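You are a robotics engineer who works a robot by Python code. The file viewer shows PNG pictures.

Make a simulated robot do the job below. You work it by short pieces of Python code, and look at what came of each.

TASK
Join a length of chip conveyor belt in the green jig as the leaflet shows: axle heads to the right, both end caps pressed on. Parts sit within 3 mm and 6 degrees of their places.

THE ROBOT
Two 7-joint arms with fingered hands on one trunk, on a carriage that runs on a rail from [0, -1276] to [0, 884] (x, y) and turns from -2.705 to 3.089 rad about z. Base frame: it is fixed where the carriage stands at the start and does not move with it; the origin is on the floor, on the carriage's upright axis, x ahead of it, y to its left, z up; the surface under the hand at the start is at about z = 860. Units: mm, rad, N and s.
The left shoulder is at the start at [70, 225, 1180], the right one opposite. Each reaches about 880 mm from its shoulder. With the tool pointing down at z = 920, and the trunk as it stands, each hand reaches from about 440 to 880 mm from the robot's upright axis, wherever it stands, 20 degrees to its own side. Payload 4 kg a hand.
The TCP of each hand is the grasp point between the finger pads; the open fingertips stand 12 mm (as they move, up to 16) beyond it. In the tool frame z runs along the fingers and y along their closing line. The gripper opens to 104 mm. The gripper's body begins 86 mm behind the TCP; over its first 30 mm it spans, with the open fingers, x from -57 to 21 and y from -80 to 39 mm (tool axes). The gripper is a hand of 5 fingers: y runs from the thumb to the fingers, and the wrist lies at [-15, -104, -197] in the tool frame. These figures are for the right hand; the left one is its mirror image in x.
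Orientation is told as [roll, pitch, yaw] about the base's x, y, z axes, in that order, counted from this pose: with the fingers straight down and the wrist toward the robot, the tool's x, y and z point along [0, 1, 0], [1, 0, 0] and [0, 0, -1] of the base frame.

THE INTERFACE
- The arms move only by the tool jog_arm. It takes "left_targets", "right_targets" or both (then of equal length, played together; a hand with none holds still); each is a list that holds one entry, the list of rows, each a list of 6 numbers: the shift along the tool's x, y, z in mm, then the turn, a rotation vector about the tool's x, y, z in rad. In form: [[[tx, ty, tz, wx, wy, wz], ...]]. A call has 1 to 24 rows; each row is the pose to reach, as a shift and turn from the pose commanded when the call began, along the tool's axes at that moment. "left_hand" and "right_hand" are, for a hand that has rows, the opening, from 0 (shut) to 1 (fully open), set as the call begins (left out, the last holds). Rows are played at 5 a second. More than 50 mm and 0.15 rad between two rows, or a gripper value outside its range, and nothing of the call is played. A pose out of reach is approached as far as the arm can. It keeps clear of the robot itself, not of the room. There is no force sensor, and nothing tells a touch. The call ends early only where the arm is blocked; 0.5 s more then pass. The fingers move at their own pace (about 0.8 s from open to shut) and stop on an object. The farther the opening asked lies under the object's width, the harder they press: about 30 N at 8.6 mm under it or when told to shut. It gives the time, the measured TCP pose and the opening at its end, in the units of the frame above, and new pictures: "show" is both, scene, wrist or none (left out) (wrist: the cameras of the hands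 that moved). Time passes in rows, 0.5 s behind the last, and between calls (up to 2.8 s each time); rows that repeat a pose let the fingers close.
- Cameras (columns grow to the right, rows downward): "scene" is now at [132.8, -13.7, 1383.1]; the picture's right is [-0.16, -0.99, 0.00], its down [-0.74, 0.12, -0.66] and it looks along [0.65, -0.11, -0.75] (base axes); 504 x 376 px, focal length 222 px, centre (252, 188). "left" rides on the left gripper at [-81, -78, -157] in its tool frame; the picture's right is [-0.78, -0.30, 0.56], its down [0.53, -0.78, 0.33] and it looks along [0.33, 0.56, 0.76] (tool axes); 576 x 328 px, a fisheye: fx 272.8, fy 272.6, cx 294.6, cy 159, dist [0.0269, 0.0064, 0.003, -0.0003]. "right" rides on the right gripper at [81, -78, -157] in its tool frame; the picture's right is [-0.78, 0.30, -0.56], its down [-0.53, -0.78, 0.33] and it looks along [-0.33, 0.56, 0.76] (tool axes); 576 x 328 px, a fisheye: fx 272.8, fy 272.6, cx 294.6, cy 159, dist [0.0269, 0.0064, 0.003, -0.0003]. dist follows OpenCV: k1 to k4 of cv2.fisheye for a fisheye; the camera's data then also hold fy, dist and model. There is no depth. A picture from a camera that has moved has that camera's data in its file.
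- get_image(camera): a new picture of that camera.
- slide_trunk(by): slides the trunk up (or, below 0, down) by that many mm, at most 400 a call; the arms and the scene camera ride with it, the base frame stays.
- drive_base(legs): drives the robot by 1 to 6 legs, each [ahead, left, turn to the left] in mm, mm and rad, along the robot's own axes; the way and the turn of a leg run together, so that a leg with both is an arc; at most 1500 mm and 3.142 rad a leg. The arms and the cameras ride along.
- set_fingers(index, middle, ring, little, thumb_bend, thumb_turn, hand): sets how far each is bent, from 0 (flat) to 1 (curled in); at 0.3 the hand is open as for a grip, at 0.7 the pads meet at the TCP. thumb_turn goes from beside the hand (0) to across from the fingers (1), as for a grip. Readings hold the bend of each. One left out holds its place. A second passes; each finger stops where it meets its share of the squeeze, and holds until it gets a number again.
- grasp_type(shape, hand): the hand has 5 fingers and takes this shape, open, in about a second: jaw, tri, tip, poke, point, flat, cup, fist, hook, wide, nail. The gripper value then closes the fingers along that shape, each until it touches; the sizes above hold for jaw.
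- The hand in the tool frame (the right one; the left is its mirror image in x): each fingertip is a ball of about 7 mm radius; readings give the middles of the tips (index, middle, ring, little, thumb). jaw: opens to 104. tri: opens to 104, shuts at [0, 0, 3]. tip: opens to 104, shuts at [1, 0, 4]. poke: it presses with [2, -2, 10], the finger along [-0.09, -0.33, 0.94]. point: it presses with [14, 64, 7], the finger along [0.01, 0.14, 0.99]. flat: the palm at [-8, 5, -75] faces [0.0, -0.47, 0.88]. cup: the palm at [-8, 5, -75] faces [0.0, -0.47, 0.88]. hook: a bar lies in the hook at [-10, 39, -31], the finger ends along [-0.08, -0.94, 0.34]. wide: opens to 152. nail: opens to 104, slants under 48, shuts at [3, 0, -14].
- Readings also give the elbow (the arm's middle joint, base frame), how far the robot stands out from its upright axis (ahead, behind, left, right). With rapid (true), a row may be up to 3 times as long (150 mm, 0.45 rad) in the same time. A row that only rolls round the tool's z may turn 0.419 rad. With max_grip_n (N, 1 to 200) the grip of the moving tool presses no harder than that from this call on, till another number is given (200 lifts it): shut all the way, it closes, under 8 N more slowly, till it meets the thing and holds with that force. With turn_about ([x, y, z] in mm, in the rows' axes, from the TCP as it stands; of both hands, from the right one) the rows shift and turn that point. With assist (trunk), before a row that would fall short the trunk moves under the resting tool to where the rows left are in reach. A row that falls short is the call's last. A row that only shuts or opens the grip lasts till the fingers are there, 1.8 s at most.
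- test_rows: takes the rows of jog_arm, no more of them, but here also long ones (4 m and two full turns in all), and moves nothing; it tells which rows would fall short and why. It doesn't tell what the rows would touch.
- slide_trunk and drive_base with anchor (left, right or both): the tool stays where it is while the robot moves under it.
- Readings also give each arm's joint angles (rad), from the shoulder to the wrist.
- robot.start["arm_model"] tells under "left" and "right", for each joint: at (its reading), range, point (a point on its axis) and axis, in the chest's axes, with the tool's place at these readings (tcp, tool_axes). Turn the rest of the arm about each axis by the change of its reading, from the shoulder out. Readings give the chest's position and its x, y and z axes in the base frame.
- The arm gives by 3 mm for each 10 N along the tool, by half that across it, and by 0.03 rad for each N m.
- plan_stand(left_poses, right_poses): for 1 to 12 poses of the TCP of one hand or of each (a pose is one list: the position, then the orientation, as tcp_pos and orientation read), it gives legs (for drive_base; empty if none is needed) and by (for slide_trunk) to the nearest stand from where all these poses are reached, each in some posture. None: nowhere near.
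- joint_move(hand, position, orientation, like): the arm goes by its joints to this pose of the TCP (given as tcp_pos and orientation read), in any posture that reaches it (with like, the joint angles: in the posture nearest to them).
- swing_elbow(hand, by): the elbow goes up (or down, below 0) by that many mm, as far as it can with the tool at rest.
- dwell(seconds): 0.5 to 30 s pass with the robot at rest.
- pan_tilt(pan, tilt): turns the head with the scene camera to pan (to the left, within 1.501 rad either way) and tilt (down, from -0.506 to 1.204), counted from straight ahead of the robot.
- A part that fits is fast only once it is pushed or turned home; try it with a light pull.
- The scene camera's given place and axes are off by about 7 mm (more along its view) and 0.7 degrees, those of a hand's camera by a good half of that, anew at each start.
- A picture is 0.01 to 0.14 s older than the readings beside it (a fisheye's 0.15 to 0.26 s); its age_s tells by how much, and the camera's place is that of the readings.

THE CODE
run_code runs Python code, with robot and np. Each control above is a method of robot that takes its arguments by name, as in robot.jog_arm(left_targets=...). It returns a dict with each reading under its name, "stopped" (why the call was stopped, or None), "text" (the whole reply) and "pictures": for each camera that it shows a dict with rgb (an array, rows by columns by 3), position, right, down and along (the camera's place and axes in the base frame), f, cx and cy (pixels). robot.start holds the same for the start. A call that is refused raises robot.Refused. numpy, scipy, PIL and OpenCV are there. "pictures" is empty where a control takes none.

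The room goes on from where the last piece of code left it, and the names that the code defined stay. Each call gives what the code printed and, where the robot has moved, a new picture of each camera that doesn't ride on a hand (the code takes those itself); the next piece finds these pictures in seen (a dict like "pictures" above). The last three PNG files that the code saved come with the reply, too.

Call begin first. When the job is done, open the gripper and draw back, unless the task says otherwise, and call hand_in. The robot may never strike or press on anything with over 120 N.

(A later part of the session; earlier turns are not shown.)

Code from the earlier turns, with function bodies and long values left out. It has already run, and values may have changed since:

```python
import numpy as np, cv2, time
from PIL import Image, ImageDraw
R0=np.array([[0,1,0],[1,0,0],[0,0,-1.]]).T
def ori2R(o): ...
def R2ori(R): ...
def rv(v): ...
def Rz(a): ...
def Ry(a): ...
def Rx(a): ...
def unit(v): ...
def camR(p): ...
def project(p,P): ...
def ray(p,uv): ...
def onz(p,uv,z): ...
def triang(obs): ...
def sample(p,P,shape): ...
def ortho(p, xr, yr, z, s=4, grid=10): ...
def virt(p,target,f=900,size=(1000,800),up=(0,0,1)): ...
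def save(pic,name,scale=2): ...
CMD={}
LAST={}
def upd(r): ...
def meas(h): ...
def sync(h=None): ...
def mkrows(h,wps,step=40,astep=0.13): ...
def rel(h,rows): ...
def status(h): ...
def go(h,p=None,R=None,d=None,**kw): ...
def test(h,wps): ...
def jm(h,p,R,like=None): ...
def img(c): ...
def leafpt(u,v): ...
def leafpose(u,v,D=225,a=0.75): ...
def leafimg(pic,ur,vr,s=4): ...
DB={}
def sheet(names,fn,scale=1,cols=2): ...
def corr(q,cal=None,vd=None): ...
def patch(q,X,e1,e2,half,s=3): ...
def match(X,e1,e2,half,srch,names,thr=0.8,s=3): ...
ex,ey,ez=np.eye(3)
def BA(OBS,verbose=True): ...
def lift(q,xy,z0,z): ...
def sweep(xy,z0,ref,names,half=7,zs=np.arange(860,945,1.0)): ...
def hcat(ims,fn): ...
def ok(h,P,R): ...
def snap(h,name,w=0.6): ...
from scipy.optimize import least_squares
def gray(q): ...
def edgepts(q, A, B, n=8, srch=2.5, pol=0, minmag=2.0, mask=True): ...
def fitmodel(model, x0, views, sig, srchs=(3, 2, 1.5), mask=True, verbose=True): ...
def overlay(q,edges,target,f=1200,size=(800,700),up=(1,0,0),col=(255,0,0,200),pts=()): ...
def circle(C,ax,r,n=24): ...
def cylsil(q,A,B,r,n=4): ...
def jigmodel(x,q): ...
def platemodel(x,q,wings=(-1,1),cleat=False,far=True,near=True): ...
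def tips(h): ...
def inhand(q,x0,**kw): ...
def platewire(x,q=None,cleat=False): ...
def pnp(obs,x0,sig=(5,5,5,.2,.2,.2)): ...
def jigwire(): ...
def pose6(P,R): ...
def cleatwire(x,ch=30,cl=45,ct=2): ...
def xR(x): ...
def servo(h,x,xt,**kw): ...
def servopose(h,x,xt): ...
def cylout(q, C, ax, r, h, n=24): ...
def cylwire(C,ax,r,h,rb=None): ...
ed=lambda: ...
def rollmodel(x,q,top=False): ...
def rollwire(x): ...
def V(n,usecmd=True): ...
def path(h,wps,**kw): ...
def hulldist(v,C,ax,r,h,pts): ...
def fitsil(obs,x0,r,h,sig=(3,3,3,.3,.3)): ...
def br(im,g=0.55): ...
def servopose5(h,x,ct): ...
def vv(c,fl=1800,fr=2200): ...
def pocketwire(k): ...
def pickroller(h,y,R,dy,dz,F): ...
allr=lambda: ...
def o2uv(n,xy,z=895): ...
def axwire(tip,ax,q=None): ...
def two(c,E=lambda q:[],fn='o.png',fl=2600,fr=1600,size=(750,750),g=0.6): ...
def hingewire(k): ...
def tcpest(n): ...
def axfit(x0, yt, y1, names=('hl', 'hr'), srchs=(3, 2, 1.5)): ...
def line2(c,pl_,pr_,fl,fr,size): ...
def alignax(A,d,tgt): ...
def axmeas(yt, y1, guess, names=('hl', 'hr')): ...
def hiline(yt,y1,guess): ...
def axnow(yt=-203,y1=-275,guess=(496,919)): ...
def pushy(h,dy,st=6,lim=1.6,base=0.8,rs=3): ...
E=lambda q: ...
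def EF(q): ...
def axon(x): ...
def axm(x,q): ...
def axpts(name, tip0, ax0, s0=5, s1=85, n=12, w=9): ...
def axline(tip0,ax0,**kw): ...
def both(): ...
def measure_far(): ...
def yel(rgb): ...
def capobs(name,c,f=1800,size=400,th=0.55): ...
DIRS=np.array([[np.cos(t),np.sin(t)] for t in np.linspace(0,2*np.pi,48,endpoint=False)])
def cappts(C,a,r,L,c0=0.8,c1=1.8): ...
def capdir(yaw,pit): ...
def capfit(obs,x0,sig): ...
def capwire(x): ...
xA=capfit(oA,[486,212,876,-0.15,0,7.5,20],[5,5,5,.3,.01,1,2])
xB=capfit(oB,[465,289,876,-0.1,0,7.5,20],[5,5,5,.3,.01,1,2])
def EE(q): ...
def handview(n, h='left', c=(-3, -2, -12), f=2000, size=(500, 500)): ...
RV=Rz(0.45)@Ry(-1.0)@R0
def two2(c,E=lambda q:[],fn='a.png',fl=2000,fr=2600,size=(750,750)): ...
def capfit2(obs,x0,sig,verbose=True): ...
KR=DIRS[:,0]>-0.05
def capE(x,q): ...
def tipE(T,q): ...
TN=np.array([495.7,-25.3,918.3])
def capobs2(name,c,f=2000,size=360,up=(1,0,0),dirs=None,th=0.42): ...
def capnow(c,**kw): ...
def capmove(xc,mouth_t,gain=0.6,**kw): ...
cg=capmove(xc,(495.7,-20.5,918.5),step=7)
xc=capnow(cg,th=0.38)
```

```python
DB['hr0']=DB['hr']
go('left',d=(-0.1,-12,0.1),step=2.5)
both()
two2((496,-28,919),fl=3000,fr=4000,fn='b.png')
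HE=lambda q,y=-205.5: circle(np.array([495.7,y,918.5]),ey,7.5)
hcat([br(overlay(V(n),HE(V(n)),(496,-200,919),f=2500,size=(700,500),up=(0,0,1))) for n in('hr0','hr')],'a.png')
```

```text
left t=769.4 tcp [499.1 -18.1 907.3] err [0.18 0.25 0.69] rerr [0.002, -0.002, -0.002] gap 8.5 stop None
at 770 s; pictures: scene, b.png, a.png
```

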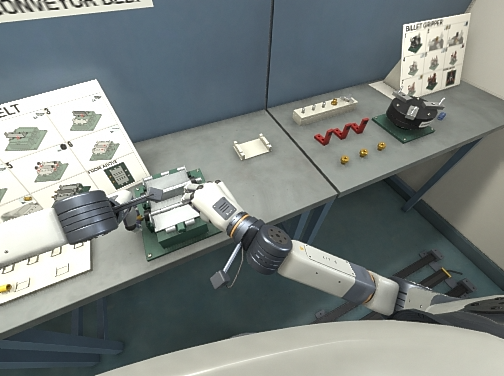

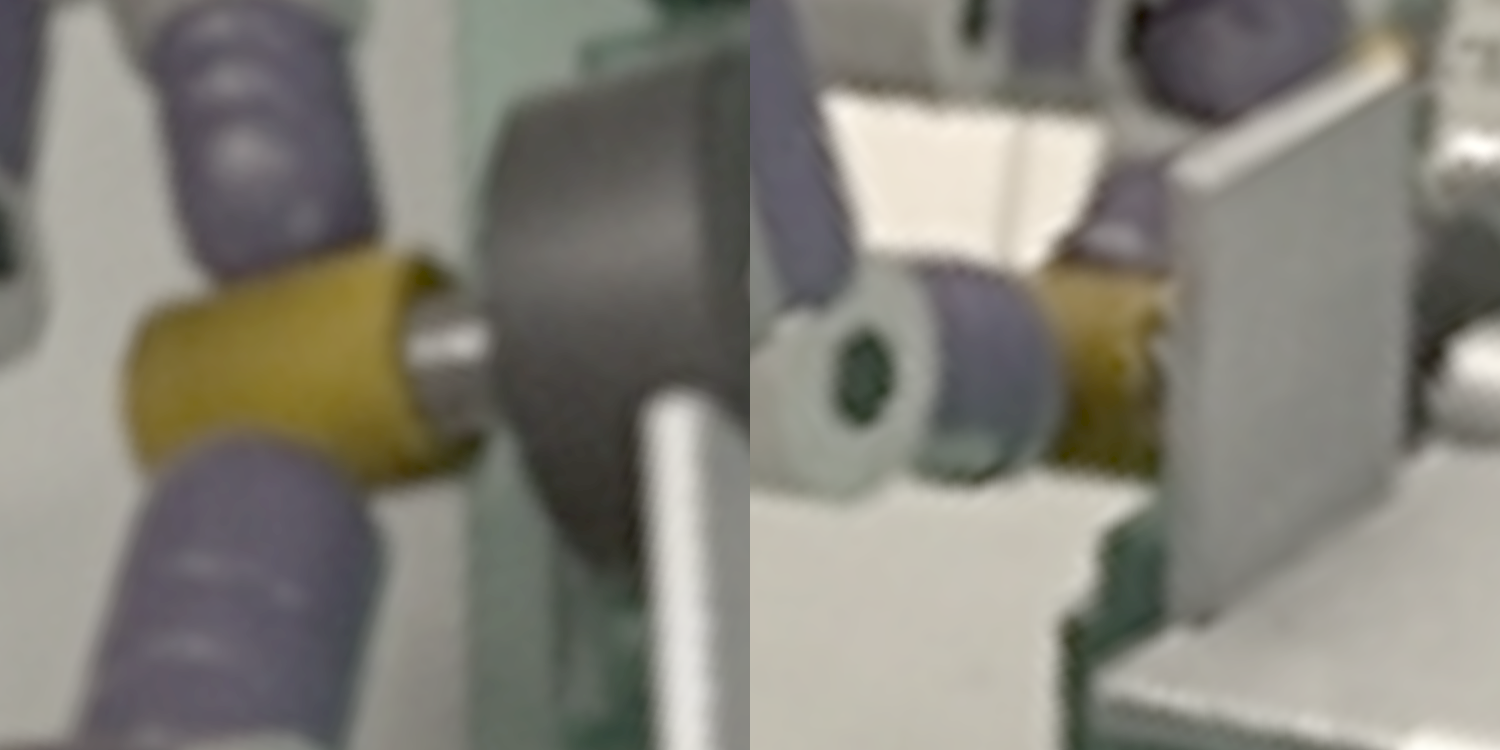

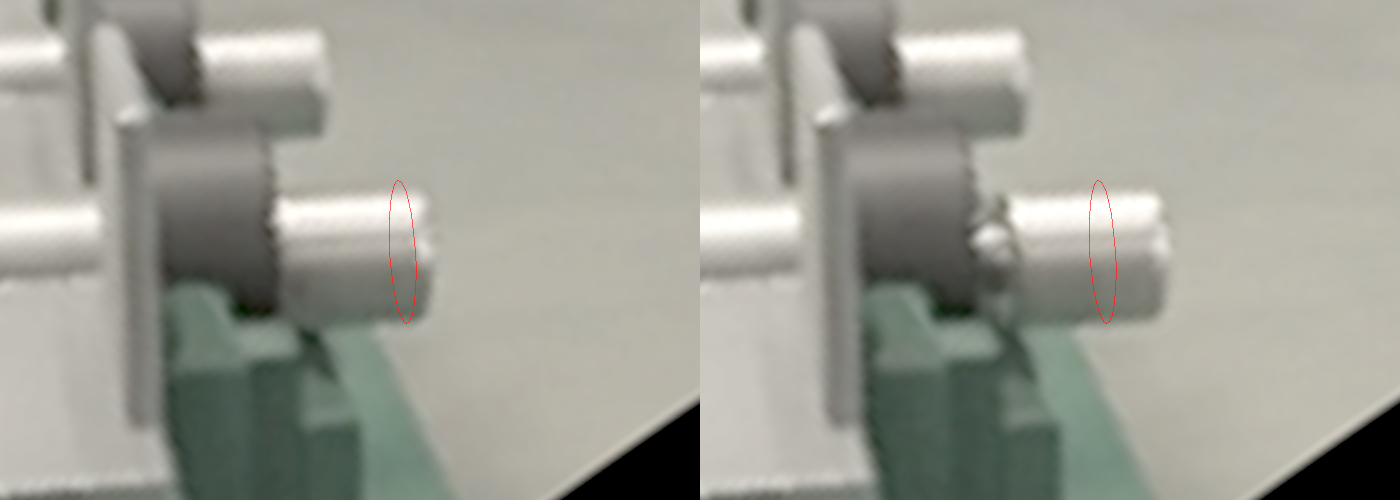

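```python
RK=Rz(0.45)@R0
path('right',[((490,-290,1005),RV),((498.3,-262,950),RK),((498.3,-240,920.6),RK)],step=30)
print(np.round(tips('right')[[0,1,4]],1))
snap('left','k0',w=0.5)
go('right',(498.3,-229,920.6),step=4)
go('right',(498.3,-224,920.6),step=1.3)
both()
hcat([br(handview(n,size=(750,600),f=2600)) for n in('k0','hl')],'a.png')
save(V('hr'),'b.png',2)
```

```text
right t=773.4 tcp [ 497.2 -240.5  922.4] err [-1.1 -0.5  1.8] rerr [-0.001, 0.004, -0.003] gap 0.0 stop None
[[ 495.9 -231.2  917.9]
 [ 503.6 -246.   918.1]
 [ 492.8 -242.8  919.3]]
right t=774.8 tcp [ 497.2 -228.7  923.5] err [-1.1  0.3  2.9] rerr [0.0, 0.002, -0.003] gap 0.0 stop None
right t=775.9 tcp [ 496.9 -224.1  924.1] err [-1.4 -0.1  3.5] rerr [0.0, 0.002, -0.003] gap 0.0 stop None
at 776 s; pictures: scene, a.png, b.png
```

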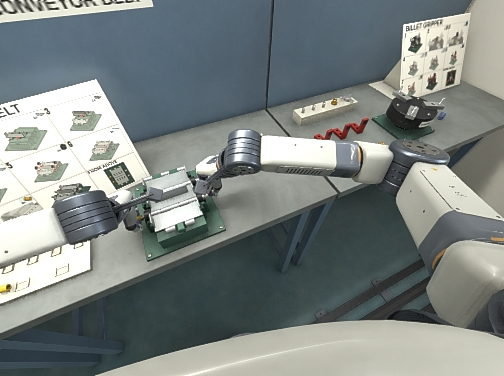

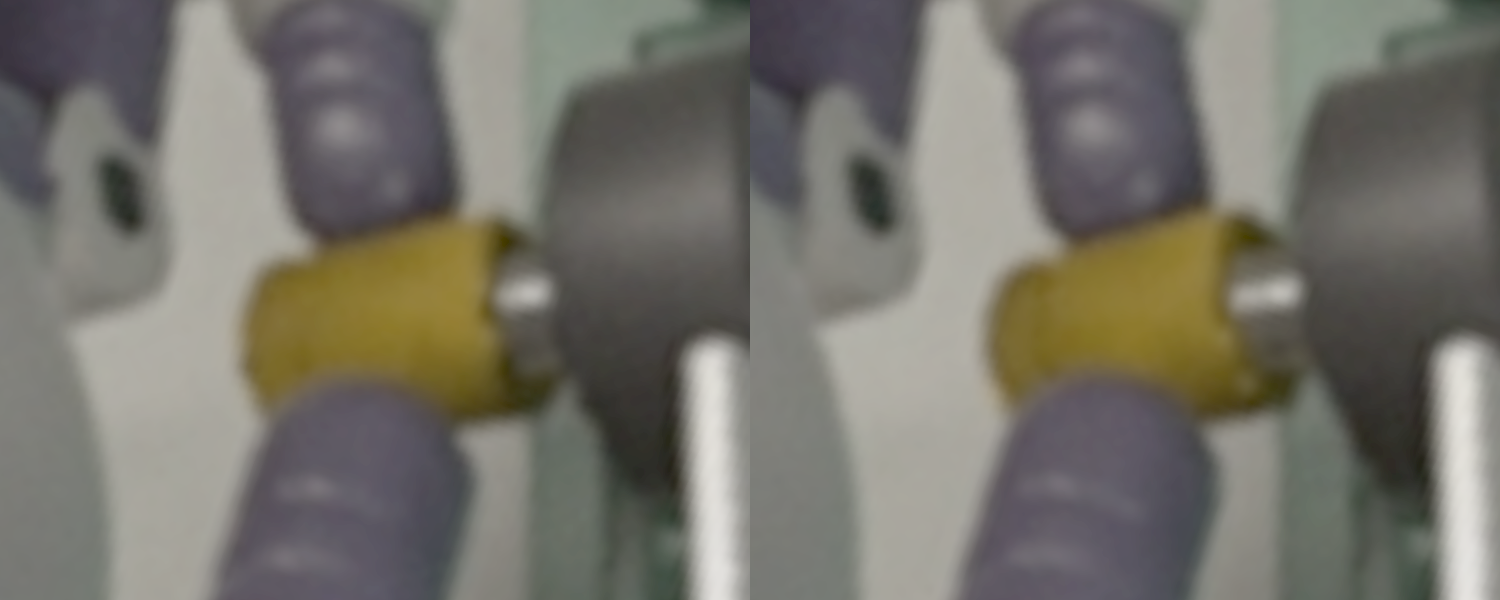

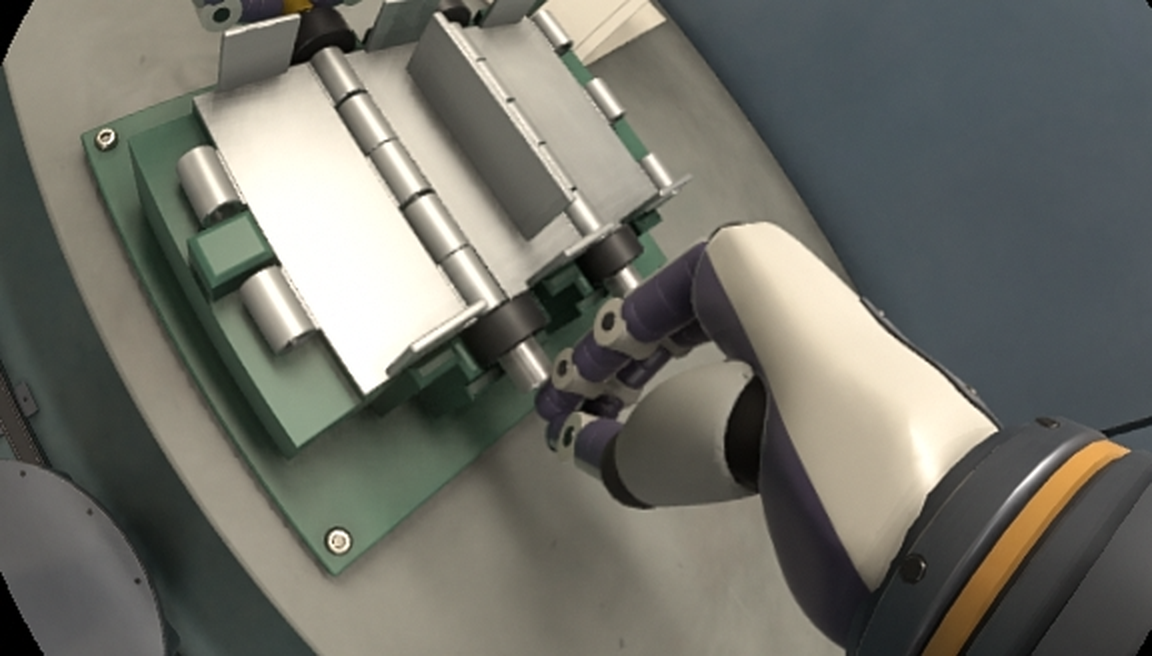

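```python
go('left',d=(0,-4,0.3),step=1.4); snap('left','k1',w=0.5); status('right')
go('left',d=(0,-3.5,0),step=1.2); snap('left','k2',w=0.5); status('right')
hcat([br(handview(n,size=(500,600),f=2400)) for n in('hl','k1','k2')],'a.png')
snap('right','hr',w=0); save(V('hr'),'b.png',2)
```

```text
left t=777.3 tcp [496.8 -21.4 908. ] err [-2.12  0.95  1.09] rerr [0.0, -0.003, -0.004] gap 8.9 stop None
right t=777.8 tcp [ 497.1 -224.   924.1] err [-1.2  0.   3.5] rerr [0.0, 0.002, -0.003] gap 0.0 stop None
left t=778.9 tcp [498.4 -25.9 907.8] err [-0.52 -0.05  0.89] rerr [0.001, -0.001, -0.003] gap 8.8 stop None
right t=779.5 tcp [ 497.1 -224.   924.1] err [-1.2  0.   3.5] rerr [0.0, 0.002, -0.003] gap 0.0 stop None
at 779 s; pictures: scene, a.png, b.png
```

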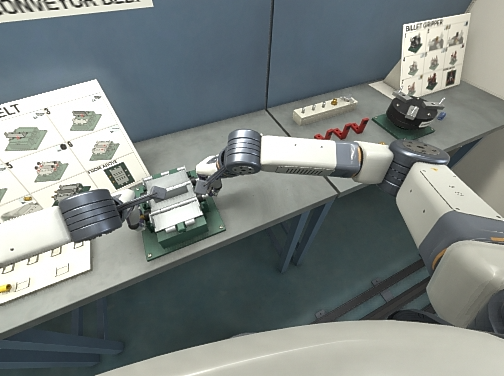

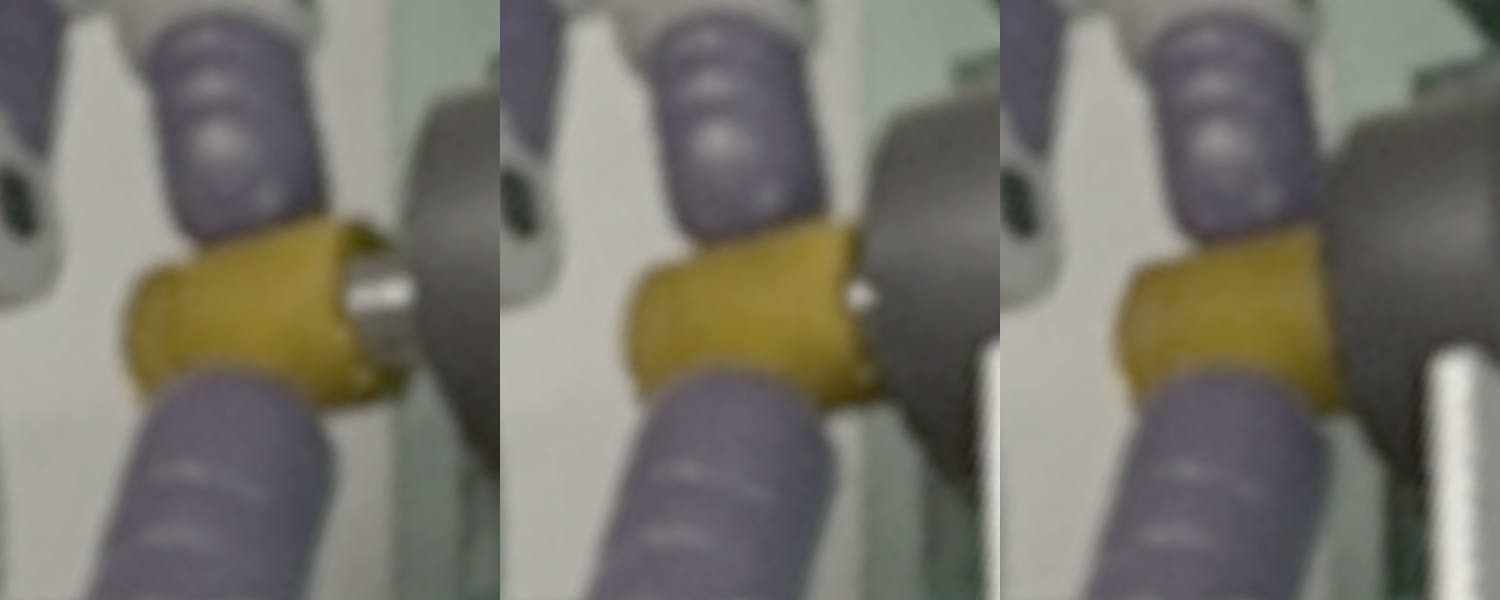

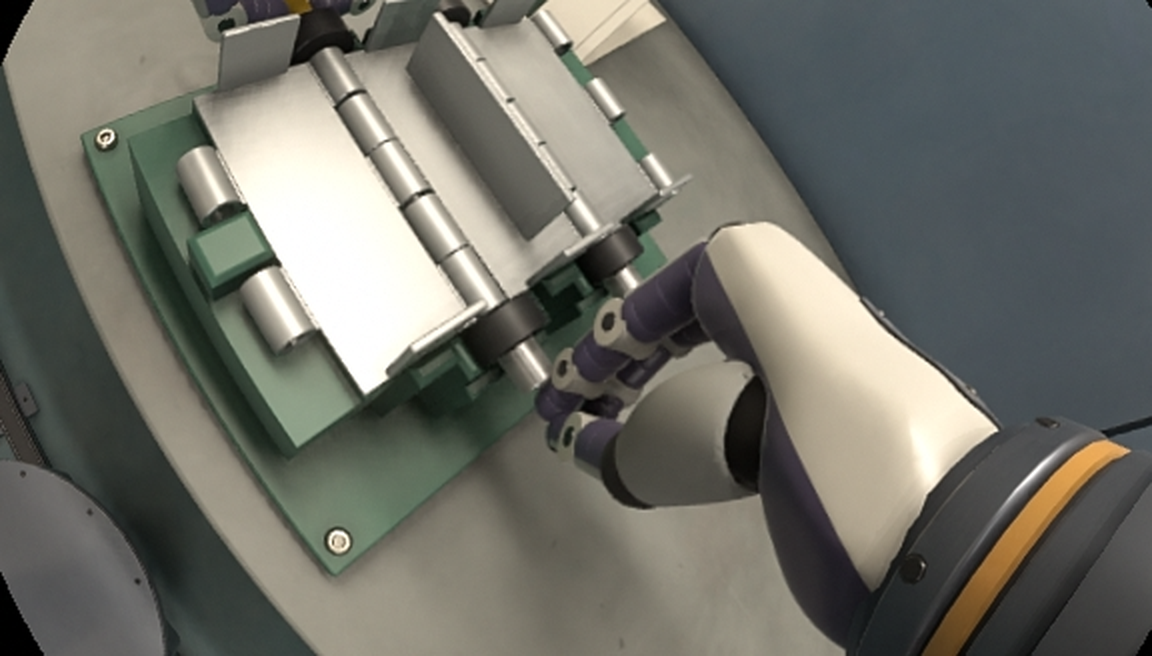

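```python
go('left',d=(0,0,0),grip=0.27); upd(robot.dwell(seconds=0.5))
go('left',d=(0,30,0),step=10)
go('left',(493.6,35,935),R0,step=15)
upd(robot.grasp_type(shape='tri',hand='left'))
go('left',d=(0,0,0),grip=0.0,max_grip_n=25); upd(robot.dwell(seconds=0.6))
snap('left','s0',w=0.5); print(LAST['left_fingertips'])
go('left',(493.6,6,921),R0,step=10); snap('left','s1',w=0.5)
print(np.round(tips('left')[[0,1,4]],1))
hcat([br(ortho(V(n),(475,515),(-62,0),918.5,s=12,grid=5)) for n in('s0','s1')],'a.png')
```

```text
left t=780.8 tcp [498.4 -26.1 907.8] err [-0.52 -0.25  0.89] rerr [0.002, 0.0, -0.003] gap 28.3 stop None
left t=782.4 tcp [498.5   4.6 907.3] err [-0.42  0.45  0.39] rerr [0.002, 0.0, -0.003] gap 28.3 stop None
left t=783.3 tcp [492.7  34.5 936. ] err [-0.9 -0.5  1. ] rerr [-0.003, 0.003, -0.001] gap 28.3 stop None
left t=789.7 tcp [493.2  34.5 935.7] err [-0.4 -0.5  0.7] rerr [-0.001, 0.003, -0.001] gap 39.4 stop None
[[-9.6, 57.8, 3.1], [8.9, 3.4, 4.6], [24.8, -7.0, -55.8], [37.1, -8.0, -61.4], [0.6, -10.2, 3.0]]
left t=792.3 tcp [491.8   6.8 921.2] err [-1.8  0.8  0.2] rerr [-0.001, 0.003, 0.001] gap 12.4 stop None
[[524.3  -1.3 916.9]
 [494.7  14.9 917.2]
 [487.4   6.1 918.9]]
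at 793 s; pictures: scene, a.png
```

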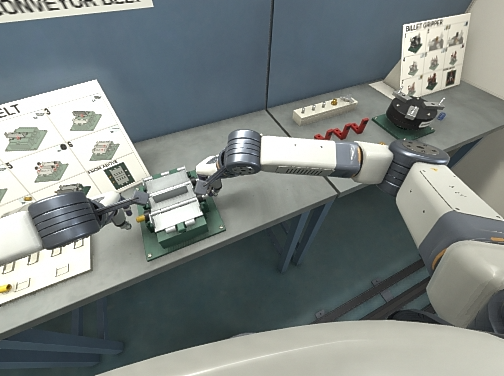

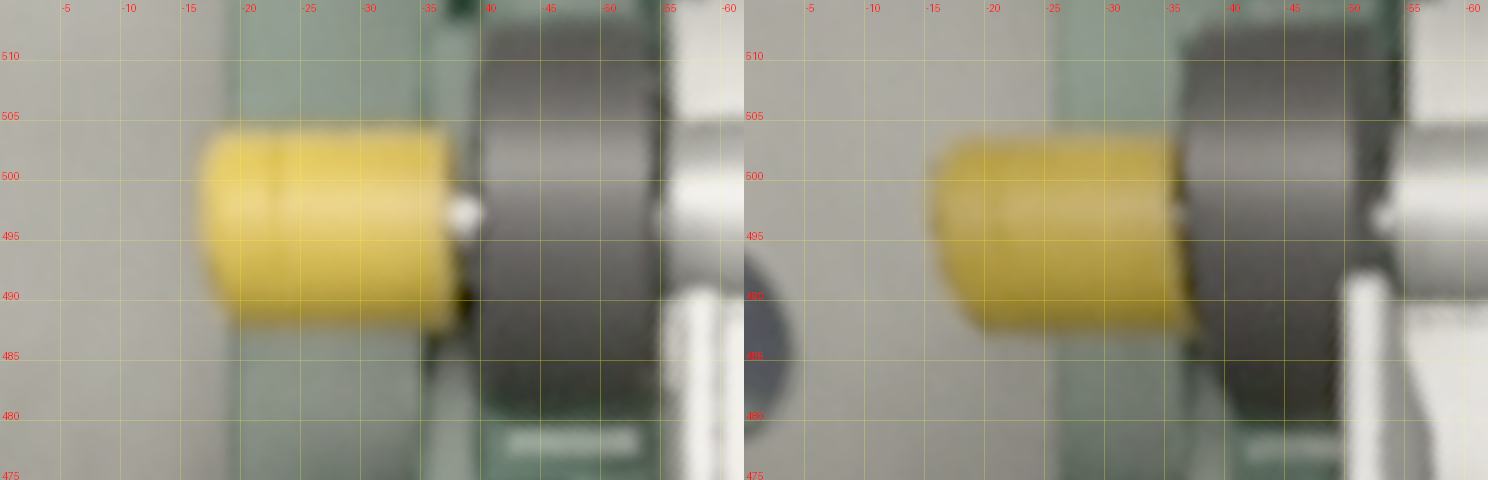

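```python
upd(robot.dwell(seconds=1.5)); print(LAST['left_fingertips'],LAST['left_bend'],LAST['left_finger_gap'])
upd(robot.dwell(seconds=1.5)); print(LAST['left_fingertips'],LAST['left_bend'],LAST['left_finger_gap'])
snap('left','s1',w=0); save(V('s1'),'a.png',2)
```

```text
[[-8.0, 5.0, 4.5], [9.1, 1.2, 2.7], [24.7, -7.1, -55.8], [35.3, -7.5, -62.1], [-0.8, -3.0, 1.8]] [0.7, 0.71, 0.96, 0.97, 0.7, 1.0] 0.1
[[-1.1, 9.0, 3.8], [10.1, -2.0, 1.9], [25.3, -5.3, -64.6], [36.8, -4.7, -70.3], [-0.2, -0.2, -0.1]] [0.68, 0.73, 1.0, 1.0, 0.7, 1.0] 0.1
at 796 s; pictures: scene, a.png
```

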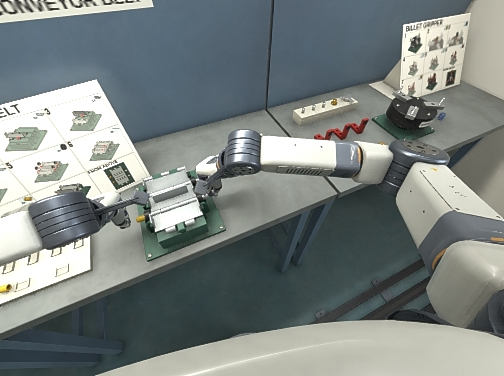

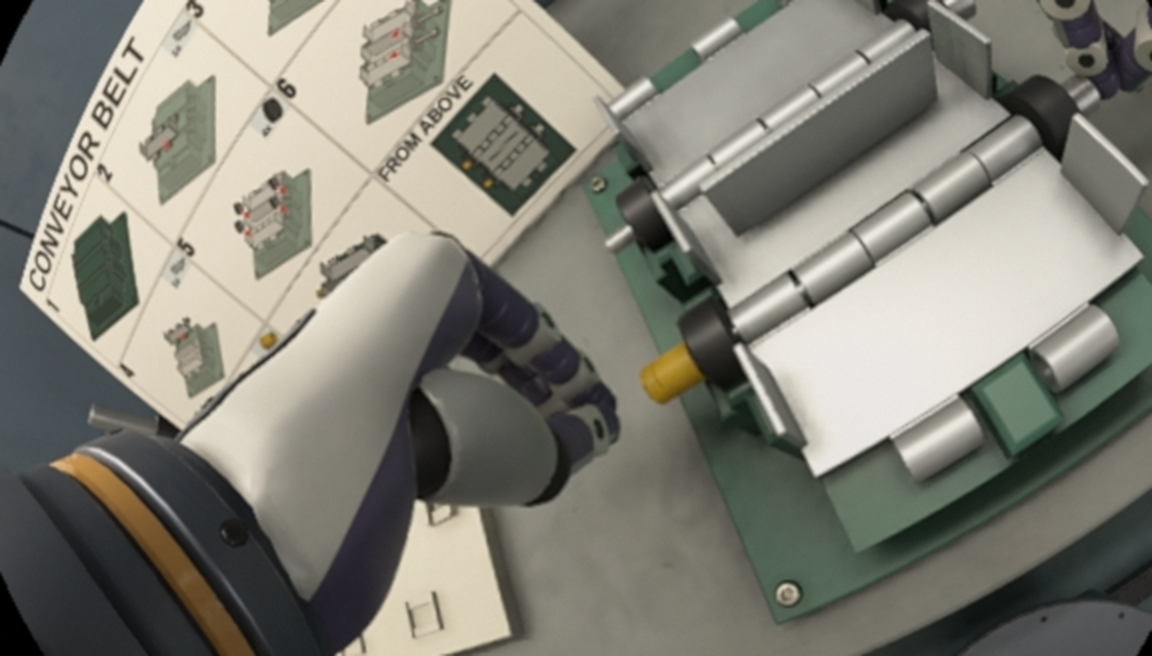

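```python
def rep():
    out=[]
    for h in('left','right'):
        e=meas(h)[0]-CMD[h][0]; ft=LAST[h+'_fingertips']
        out.append('%s y%.1f err %s idx %s th %s'%(h[0],CMD[h][0][1],np.round(e,1).tolist(),ft[0],ft[4]))
    print(' | '.join(out))
go('left',(492.2,-5,919.8),step=4,quiet=True); rep()
snap('left','p0',w=0.5); snap('right','q0',w=0)
for y in (-8,-10,-12,-14):
    go('left',(492.2,y,919.8),step=1,quiet=True); upd(robot.dwell(seconds=0.5)); rep()
snap('left','p1',w=0); snap('right','q1',w=0)
W=Image.new('RGB',(1488,960))
for i,(a,b) in enumerate((('p0','q0'),('p1','q1'))):
    W.paste(br(ortho(V(a),(475,515),(-62,0),918.5,s=12,grid=5)),(0,480*i)); W.paste(br(ortho(V(b),(475,515),(-232,-170),918.5,s=12,grid=5)),(744,480*i))
W.save('a.png')
```

```text
l y-5.0 err [-0.4, 0.4, 0.6] idx [-1.1, 9.0, 3.8] th [-0.2, -0.2, -0.1] | r y-224.0 err [-1.1, 0.1, 3.5] idx [9.5, 1.7, 3.0] th [-0.2, -5.0, 3.1]
l y-8.0 err [-2.4, 0.2, 0.7] idx [-1.1, 9.0, 3.8] th [-0.2, -0.2, -0.1] | r y-224.0 err [-1.1, 0.1, 3.5] idx [9.5, 1.7, 3.0] th [-0.2, -5.0, 3.1]
l y-10.0 err [0.3, 1.0, 1.1] idx [-1.1, 9.0, 3.8] th [-0.2, -0.2, -0.1] | r y-224.0 err [-1.1, 0.1, 3.5] idx [9.5, 1.7, 3.0] th [-0.2, -5.0, 3.1]
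l y-12.0 err [-0.4, 2.2, 0.4] idx [-4.9, 9.2, 4.4] th [-1.1, 1.0, 0.6] | r y-224.0 err [0.5, -1.6, 2.2] idx [8.9, 1.4, 2.5] th [-0.2, -5.0, 3.1]
l y-14.0 err [-1.0, 1.7, 0.6] idx [-1.5, 11.6, 5.4] th [-0.3, 3.9, 0.1] | r y-224.0 err [0.1, -1.2, 2.4] idx [8.9, 1.4, 2.5] th [-0.2, -5.0, 3.1]
at 803 s; pictures: scene, a.png
```

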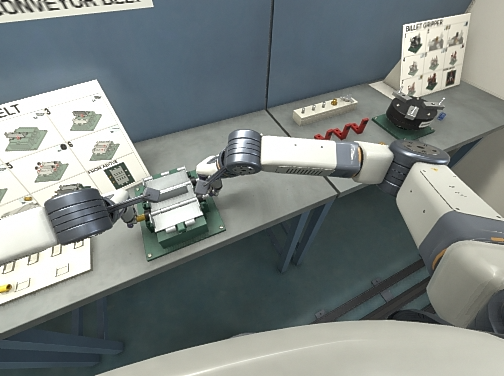

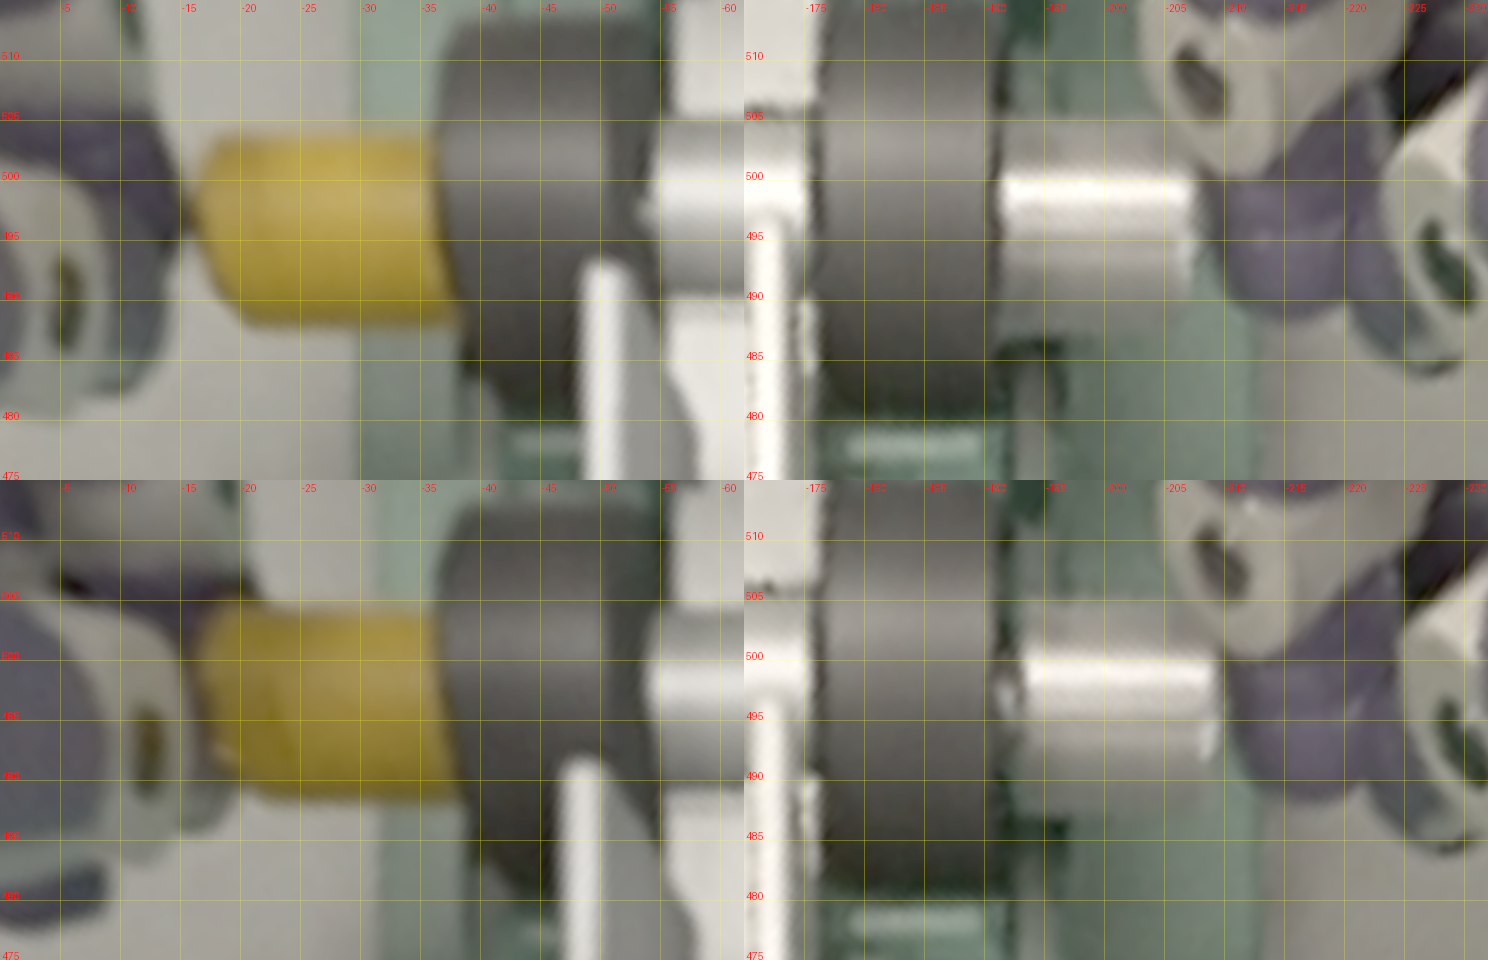

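```python
def pq(k):
    snap('left','p'+k,w=0.5); snap('right','q'+k,w=0); rep()
def showpq(ks,x0=495.7,fn='a.png'):
    W=Image.new('RGB',(1488,336*len(ks)))
    for i,k in enumerate(ks):
        W.paste(br(ortho(V('p'+k),(x0-14,x0+14),(-62,0),918.5,s=12,grid=5)),(0,336*i)); W.paste(br(ortho(V('q'+k),(x0-14,x0+14),(-232,-170),918.5,s=12,grid=5)),(744,336*i))
    W.save(fn)
go('right',d=(0,2,-0.7),step=1,quiet=True); pq('2')
go('right',d=(0,1.5,0),step=0.8,quiet=True); pq('3')
go('left',d=(-0.5,-1.5,0),step=0.8,quiet=True); pq('4')
showpq(['1','2','3','4'])
```

```text
l y-14.0 err [-1.0, 1.9, 0.6] idx [-1.5, 11.6, 5.4] th [-0.3, 3.9, 0.1] | r y-222.0 err [-0.2, -2.3, 1.5] idx [8.9, 1.4, 2.5] th [-1.3, -4.5, 3.3]
l y-14.0 err [-0.5, 2.1, -0.2] idx [-1.5, 11.6, 5.4] th [-0.3, 3.9, 0.1] | r y-220.5 err [0.2, -4.4, 2.2] idx [8.3, 1.1, 2.4] th [-1.3, -4.5, 3.3]
l y-15.5 err [-0.2, 3.3, 0.1] idx [-1.5, 11.6, 5.4] th [-0.3, 3.9, 0.1] | r y-220.5 err [0.5, -4.3, 2.0] idx [7.8, 0.2, 2.9] th [-1.3, -4.5, 3.3]
at 807 s; pictures: scene, a.png
```

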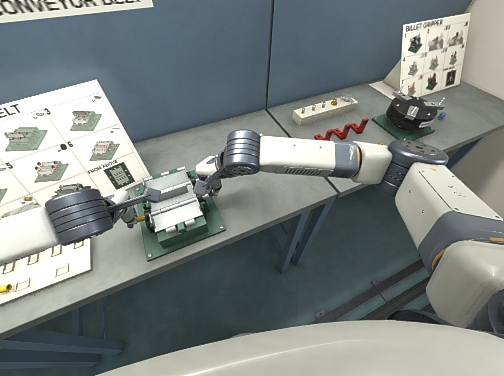

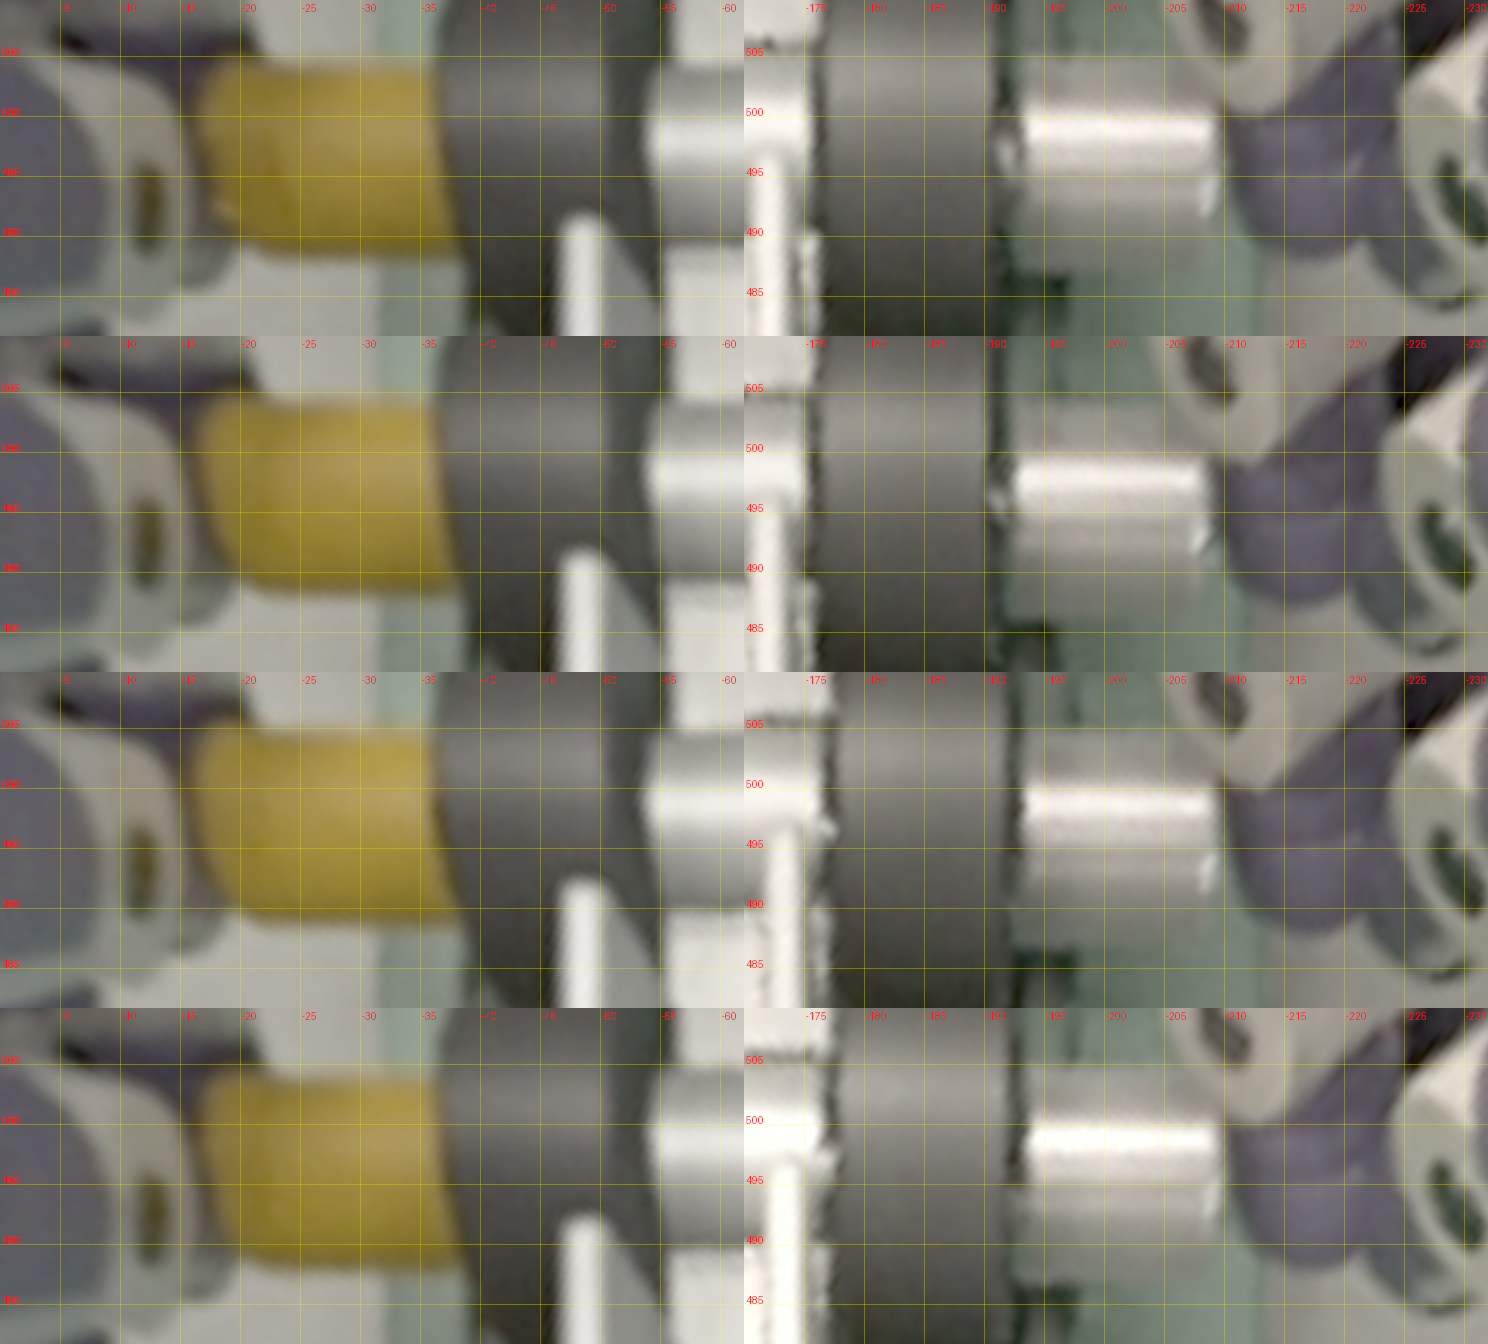

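```python
go('left',d=(0,-1.5,0),step=0.8,quiet=True); pq('5')
go('right',d=(0,1.7,0),step=0.8,quiet=True); pq('6')
go('left',d=(0,-1.7,0),step=0.8,quiet=True); pq('7')
showpq(['4','5','6','7'])
```

```text
l y-17.0 err [-0.3, 4.1, -0.5] idx [-1.5, 11.6, 5.4] th [-0.3, 3.9, 0.1] | r y-220.5 err [0.0, -4.2, 2.0] idx [7.8, 0.2, 2.9] th [-0.6, -5.9, 3.1]
l y-17.0 err [-0.3, 4.2, -0.6] idx [-1.5, 11.6, 5.4] th [-0.3, 3.9, 0.1] | r y-218.8 err [-1.1, -3.8, 2.9] idx [6.9, 0.6, 3.1] th [-0.6, -5.9, 3.1]
l y-18.7 err [-0.4, 5.6, -0.7] idx [-1.5, 11.6, 5.4] th [-0.3, 3.9, 0.1] | r y-218.8 err [-1.0, -3.9, 2.9] idx [6.9, 0.6, 3.1] th [-0.6, -5.9, 3.1]
at 811 s; pictures: scene, a.png
```

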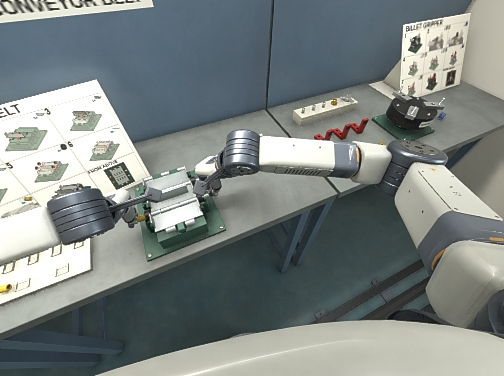

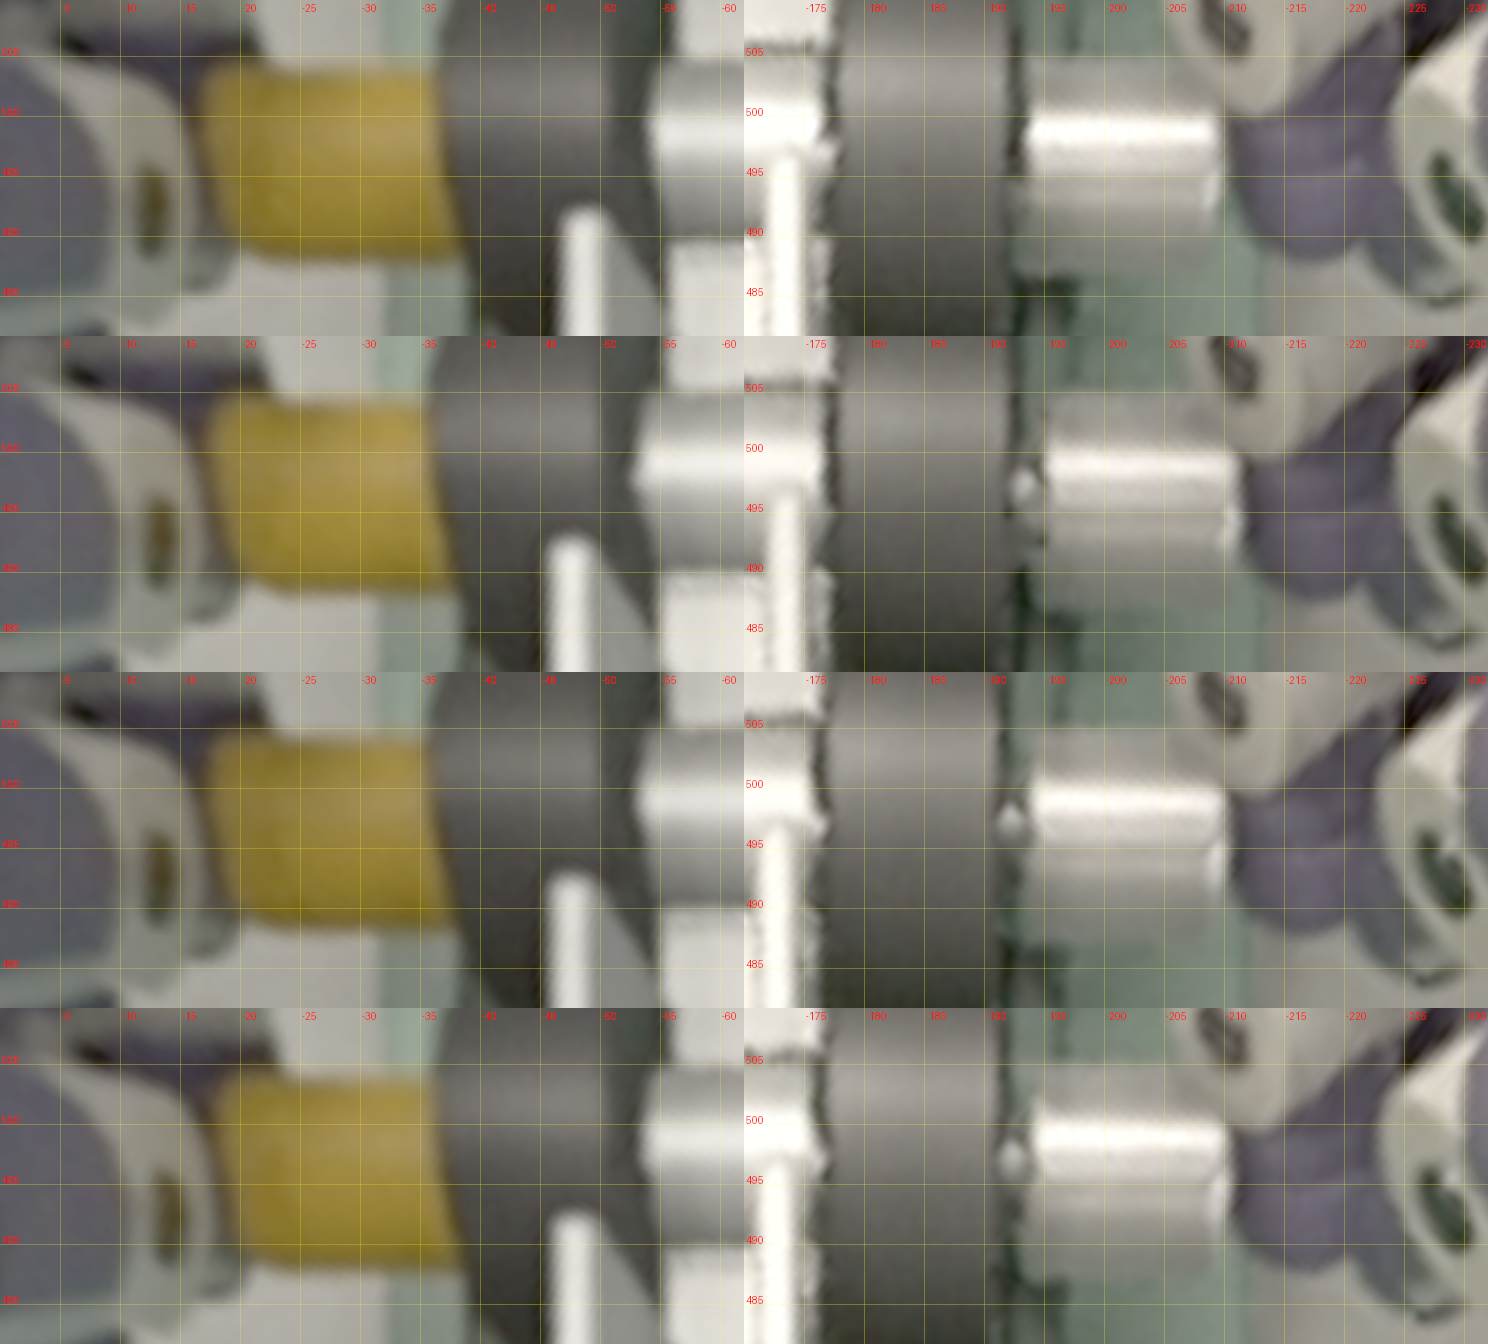

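```python
go('right',d=(0,-3,0),step=1.5,quiet=True)
go('left',d=(0,14,0),step=3,quiet=True)
go('right',(498.3,-223.5,920.2),step=1,quiet=True); rep()
go('left',(493.6,35,935),R0,step=15,quiet=True)
snap('left','s2',w=0.5); snap('right','q8',w=0); rep()
W=Image.new('RGB',(1488,672))
for i,(a,b) in enumerate((('s0','q0'),('s2','q8'))):
    W.paste(br(ortho(V(a),(482,510),(-62,0),918.5,s=12,grid=5)),(0,336*i)); W.paste(br(ortho(V(b),(482,510),(-232,-170),918.5,s=12,grid=5)),(744,336*i))
W.save('a.png')
```

```text
l y-4.7 err [-0.6, 1.0, 1.1] idx [-1.5, 11.6, 5.4] th [-0.3, 3.9, 0.1] | r y-223.5 err [-2.1, 0.4, 2.0] idx [8.3, 2.2, 4.6] th [-1.3, -4.9, 3.0]
l y35.0 err [-1.0, 0.3, 1.3] idx [-1.5, 11.6, 5.4] th [-0.3, 3.9, 0.1] | r y-223.5 err [-0.9, 0.3, 2.0] idx [8.3, 2.2, 4.6] th [-1.3, -4.9, 3.0]
at 817 s; pictures: scene, a.png
```

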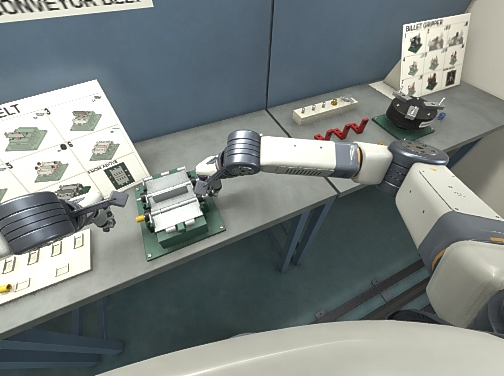

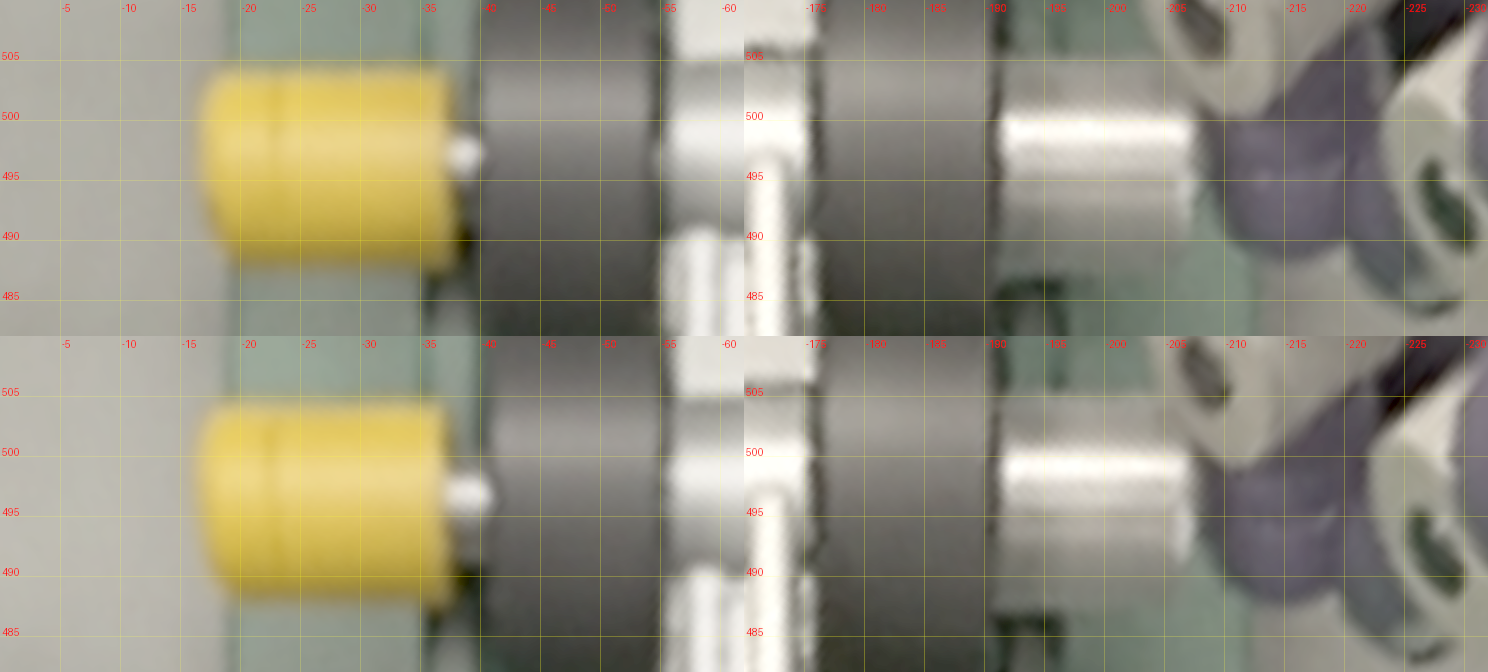

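```python
print(list(DB.keys()))
# find the leaflet's top view in the latest left pictures
for n in('l1','s2','s1'):
    save(V(n),'a.png',2)
print(triang([(V('l1'),np.array([664,176])/2),(V('s1'),np.array([504,144])/2)]))
```

```text
['c8', 'c7', 'c6', 'c5', 'c4', 'c3', 'c2', 'c1', 'r1', 'r2', 'r3', 'r4', 'la', 'lb', 'lc', 't1', 't2', 't3', 't4', 't5', 't6', 't7', 't9', 't8', 't10', 't11', 'a1', 'a2', 'a3', 'a4', 'g', 'g2', 'hl', 'hr', 'C1', 'C2', 'C3', 'C4', 'hr2', 'h1', 'h2', 'h3', 'h4', 'h5', 'i1', 'i2', 'B1', 'B2', 'B3', 'sh_tip', 'sh_tri', 'sh_nail', 'u1', 'u2', 'u3', 'u4', 'u5', 's1', 'g0', 'i3', 's2', 'x1', 'x2', 'x3', 'side', 'n18', 'm18', 'n0', 'm0', 'l1', 'g1', 'hr0', 'k0', 'k1', 'k2', 's0', 'p0', 'q0', 'p1', 'q1', 'p2', 'q2', 'p3', 'q3', 'p4', 'q4', 'p5', 'q5', 'p6', 'q6', 'p7', 'q7', 'q8']
(array([690.16,  12.9 , 902.22]), [array([-0. ,  0.2]), array([ 0. , -0.2])])
at 817 s; pictures: a.png
```

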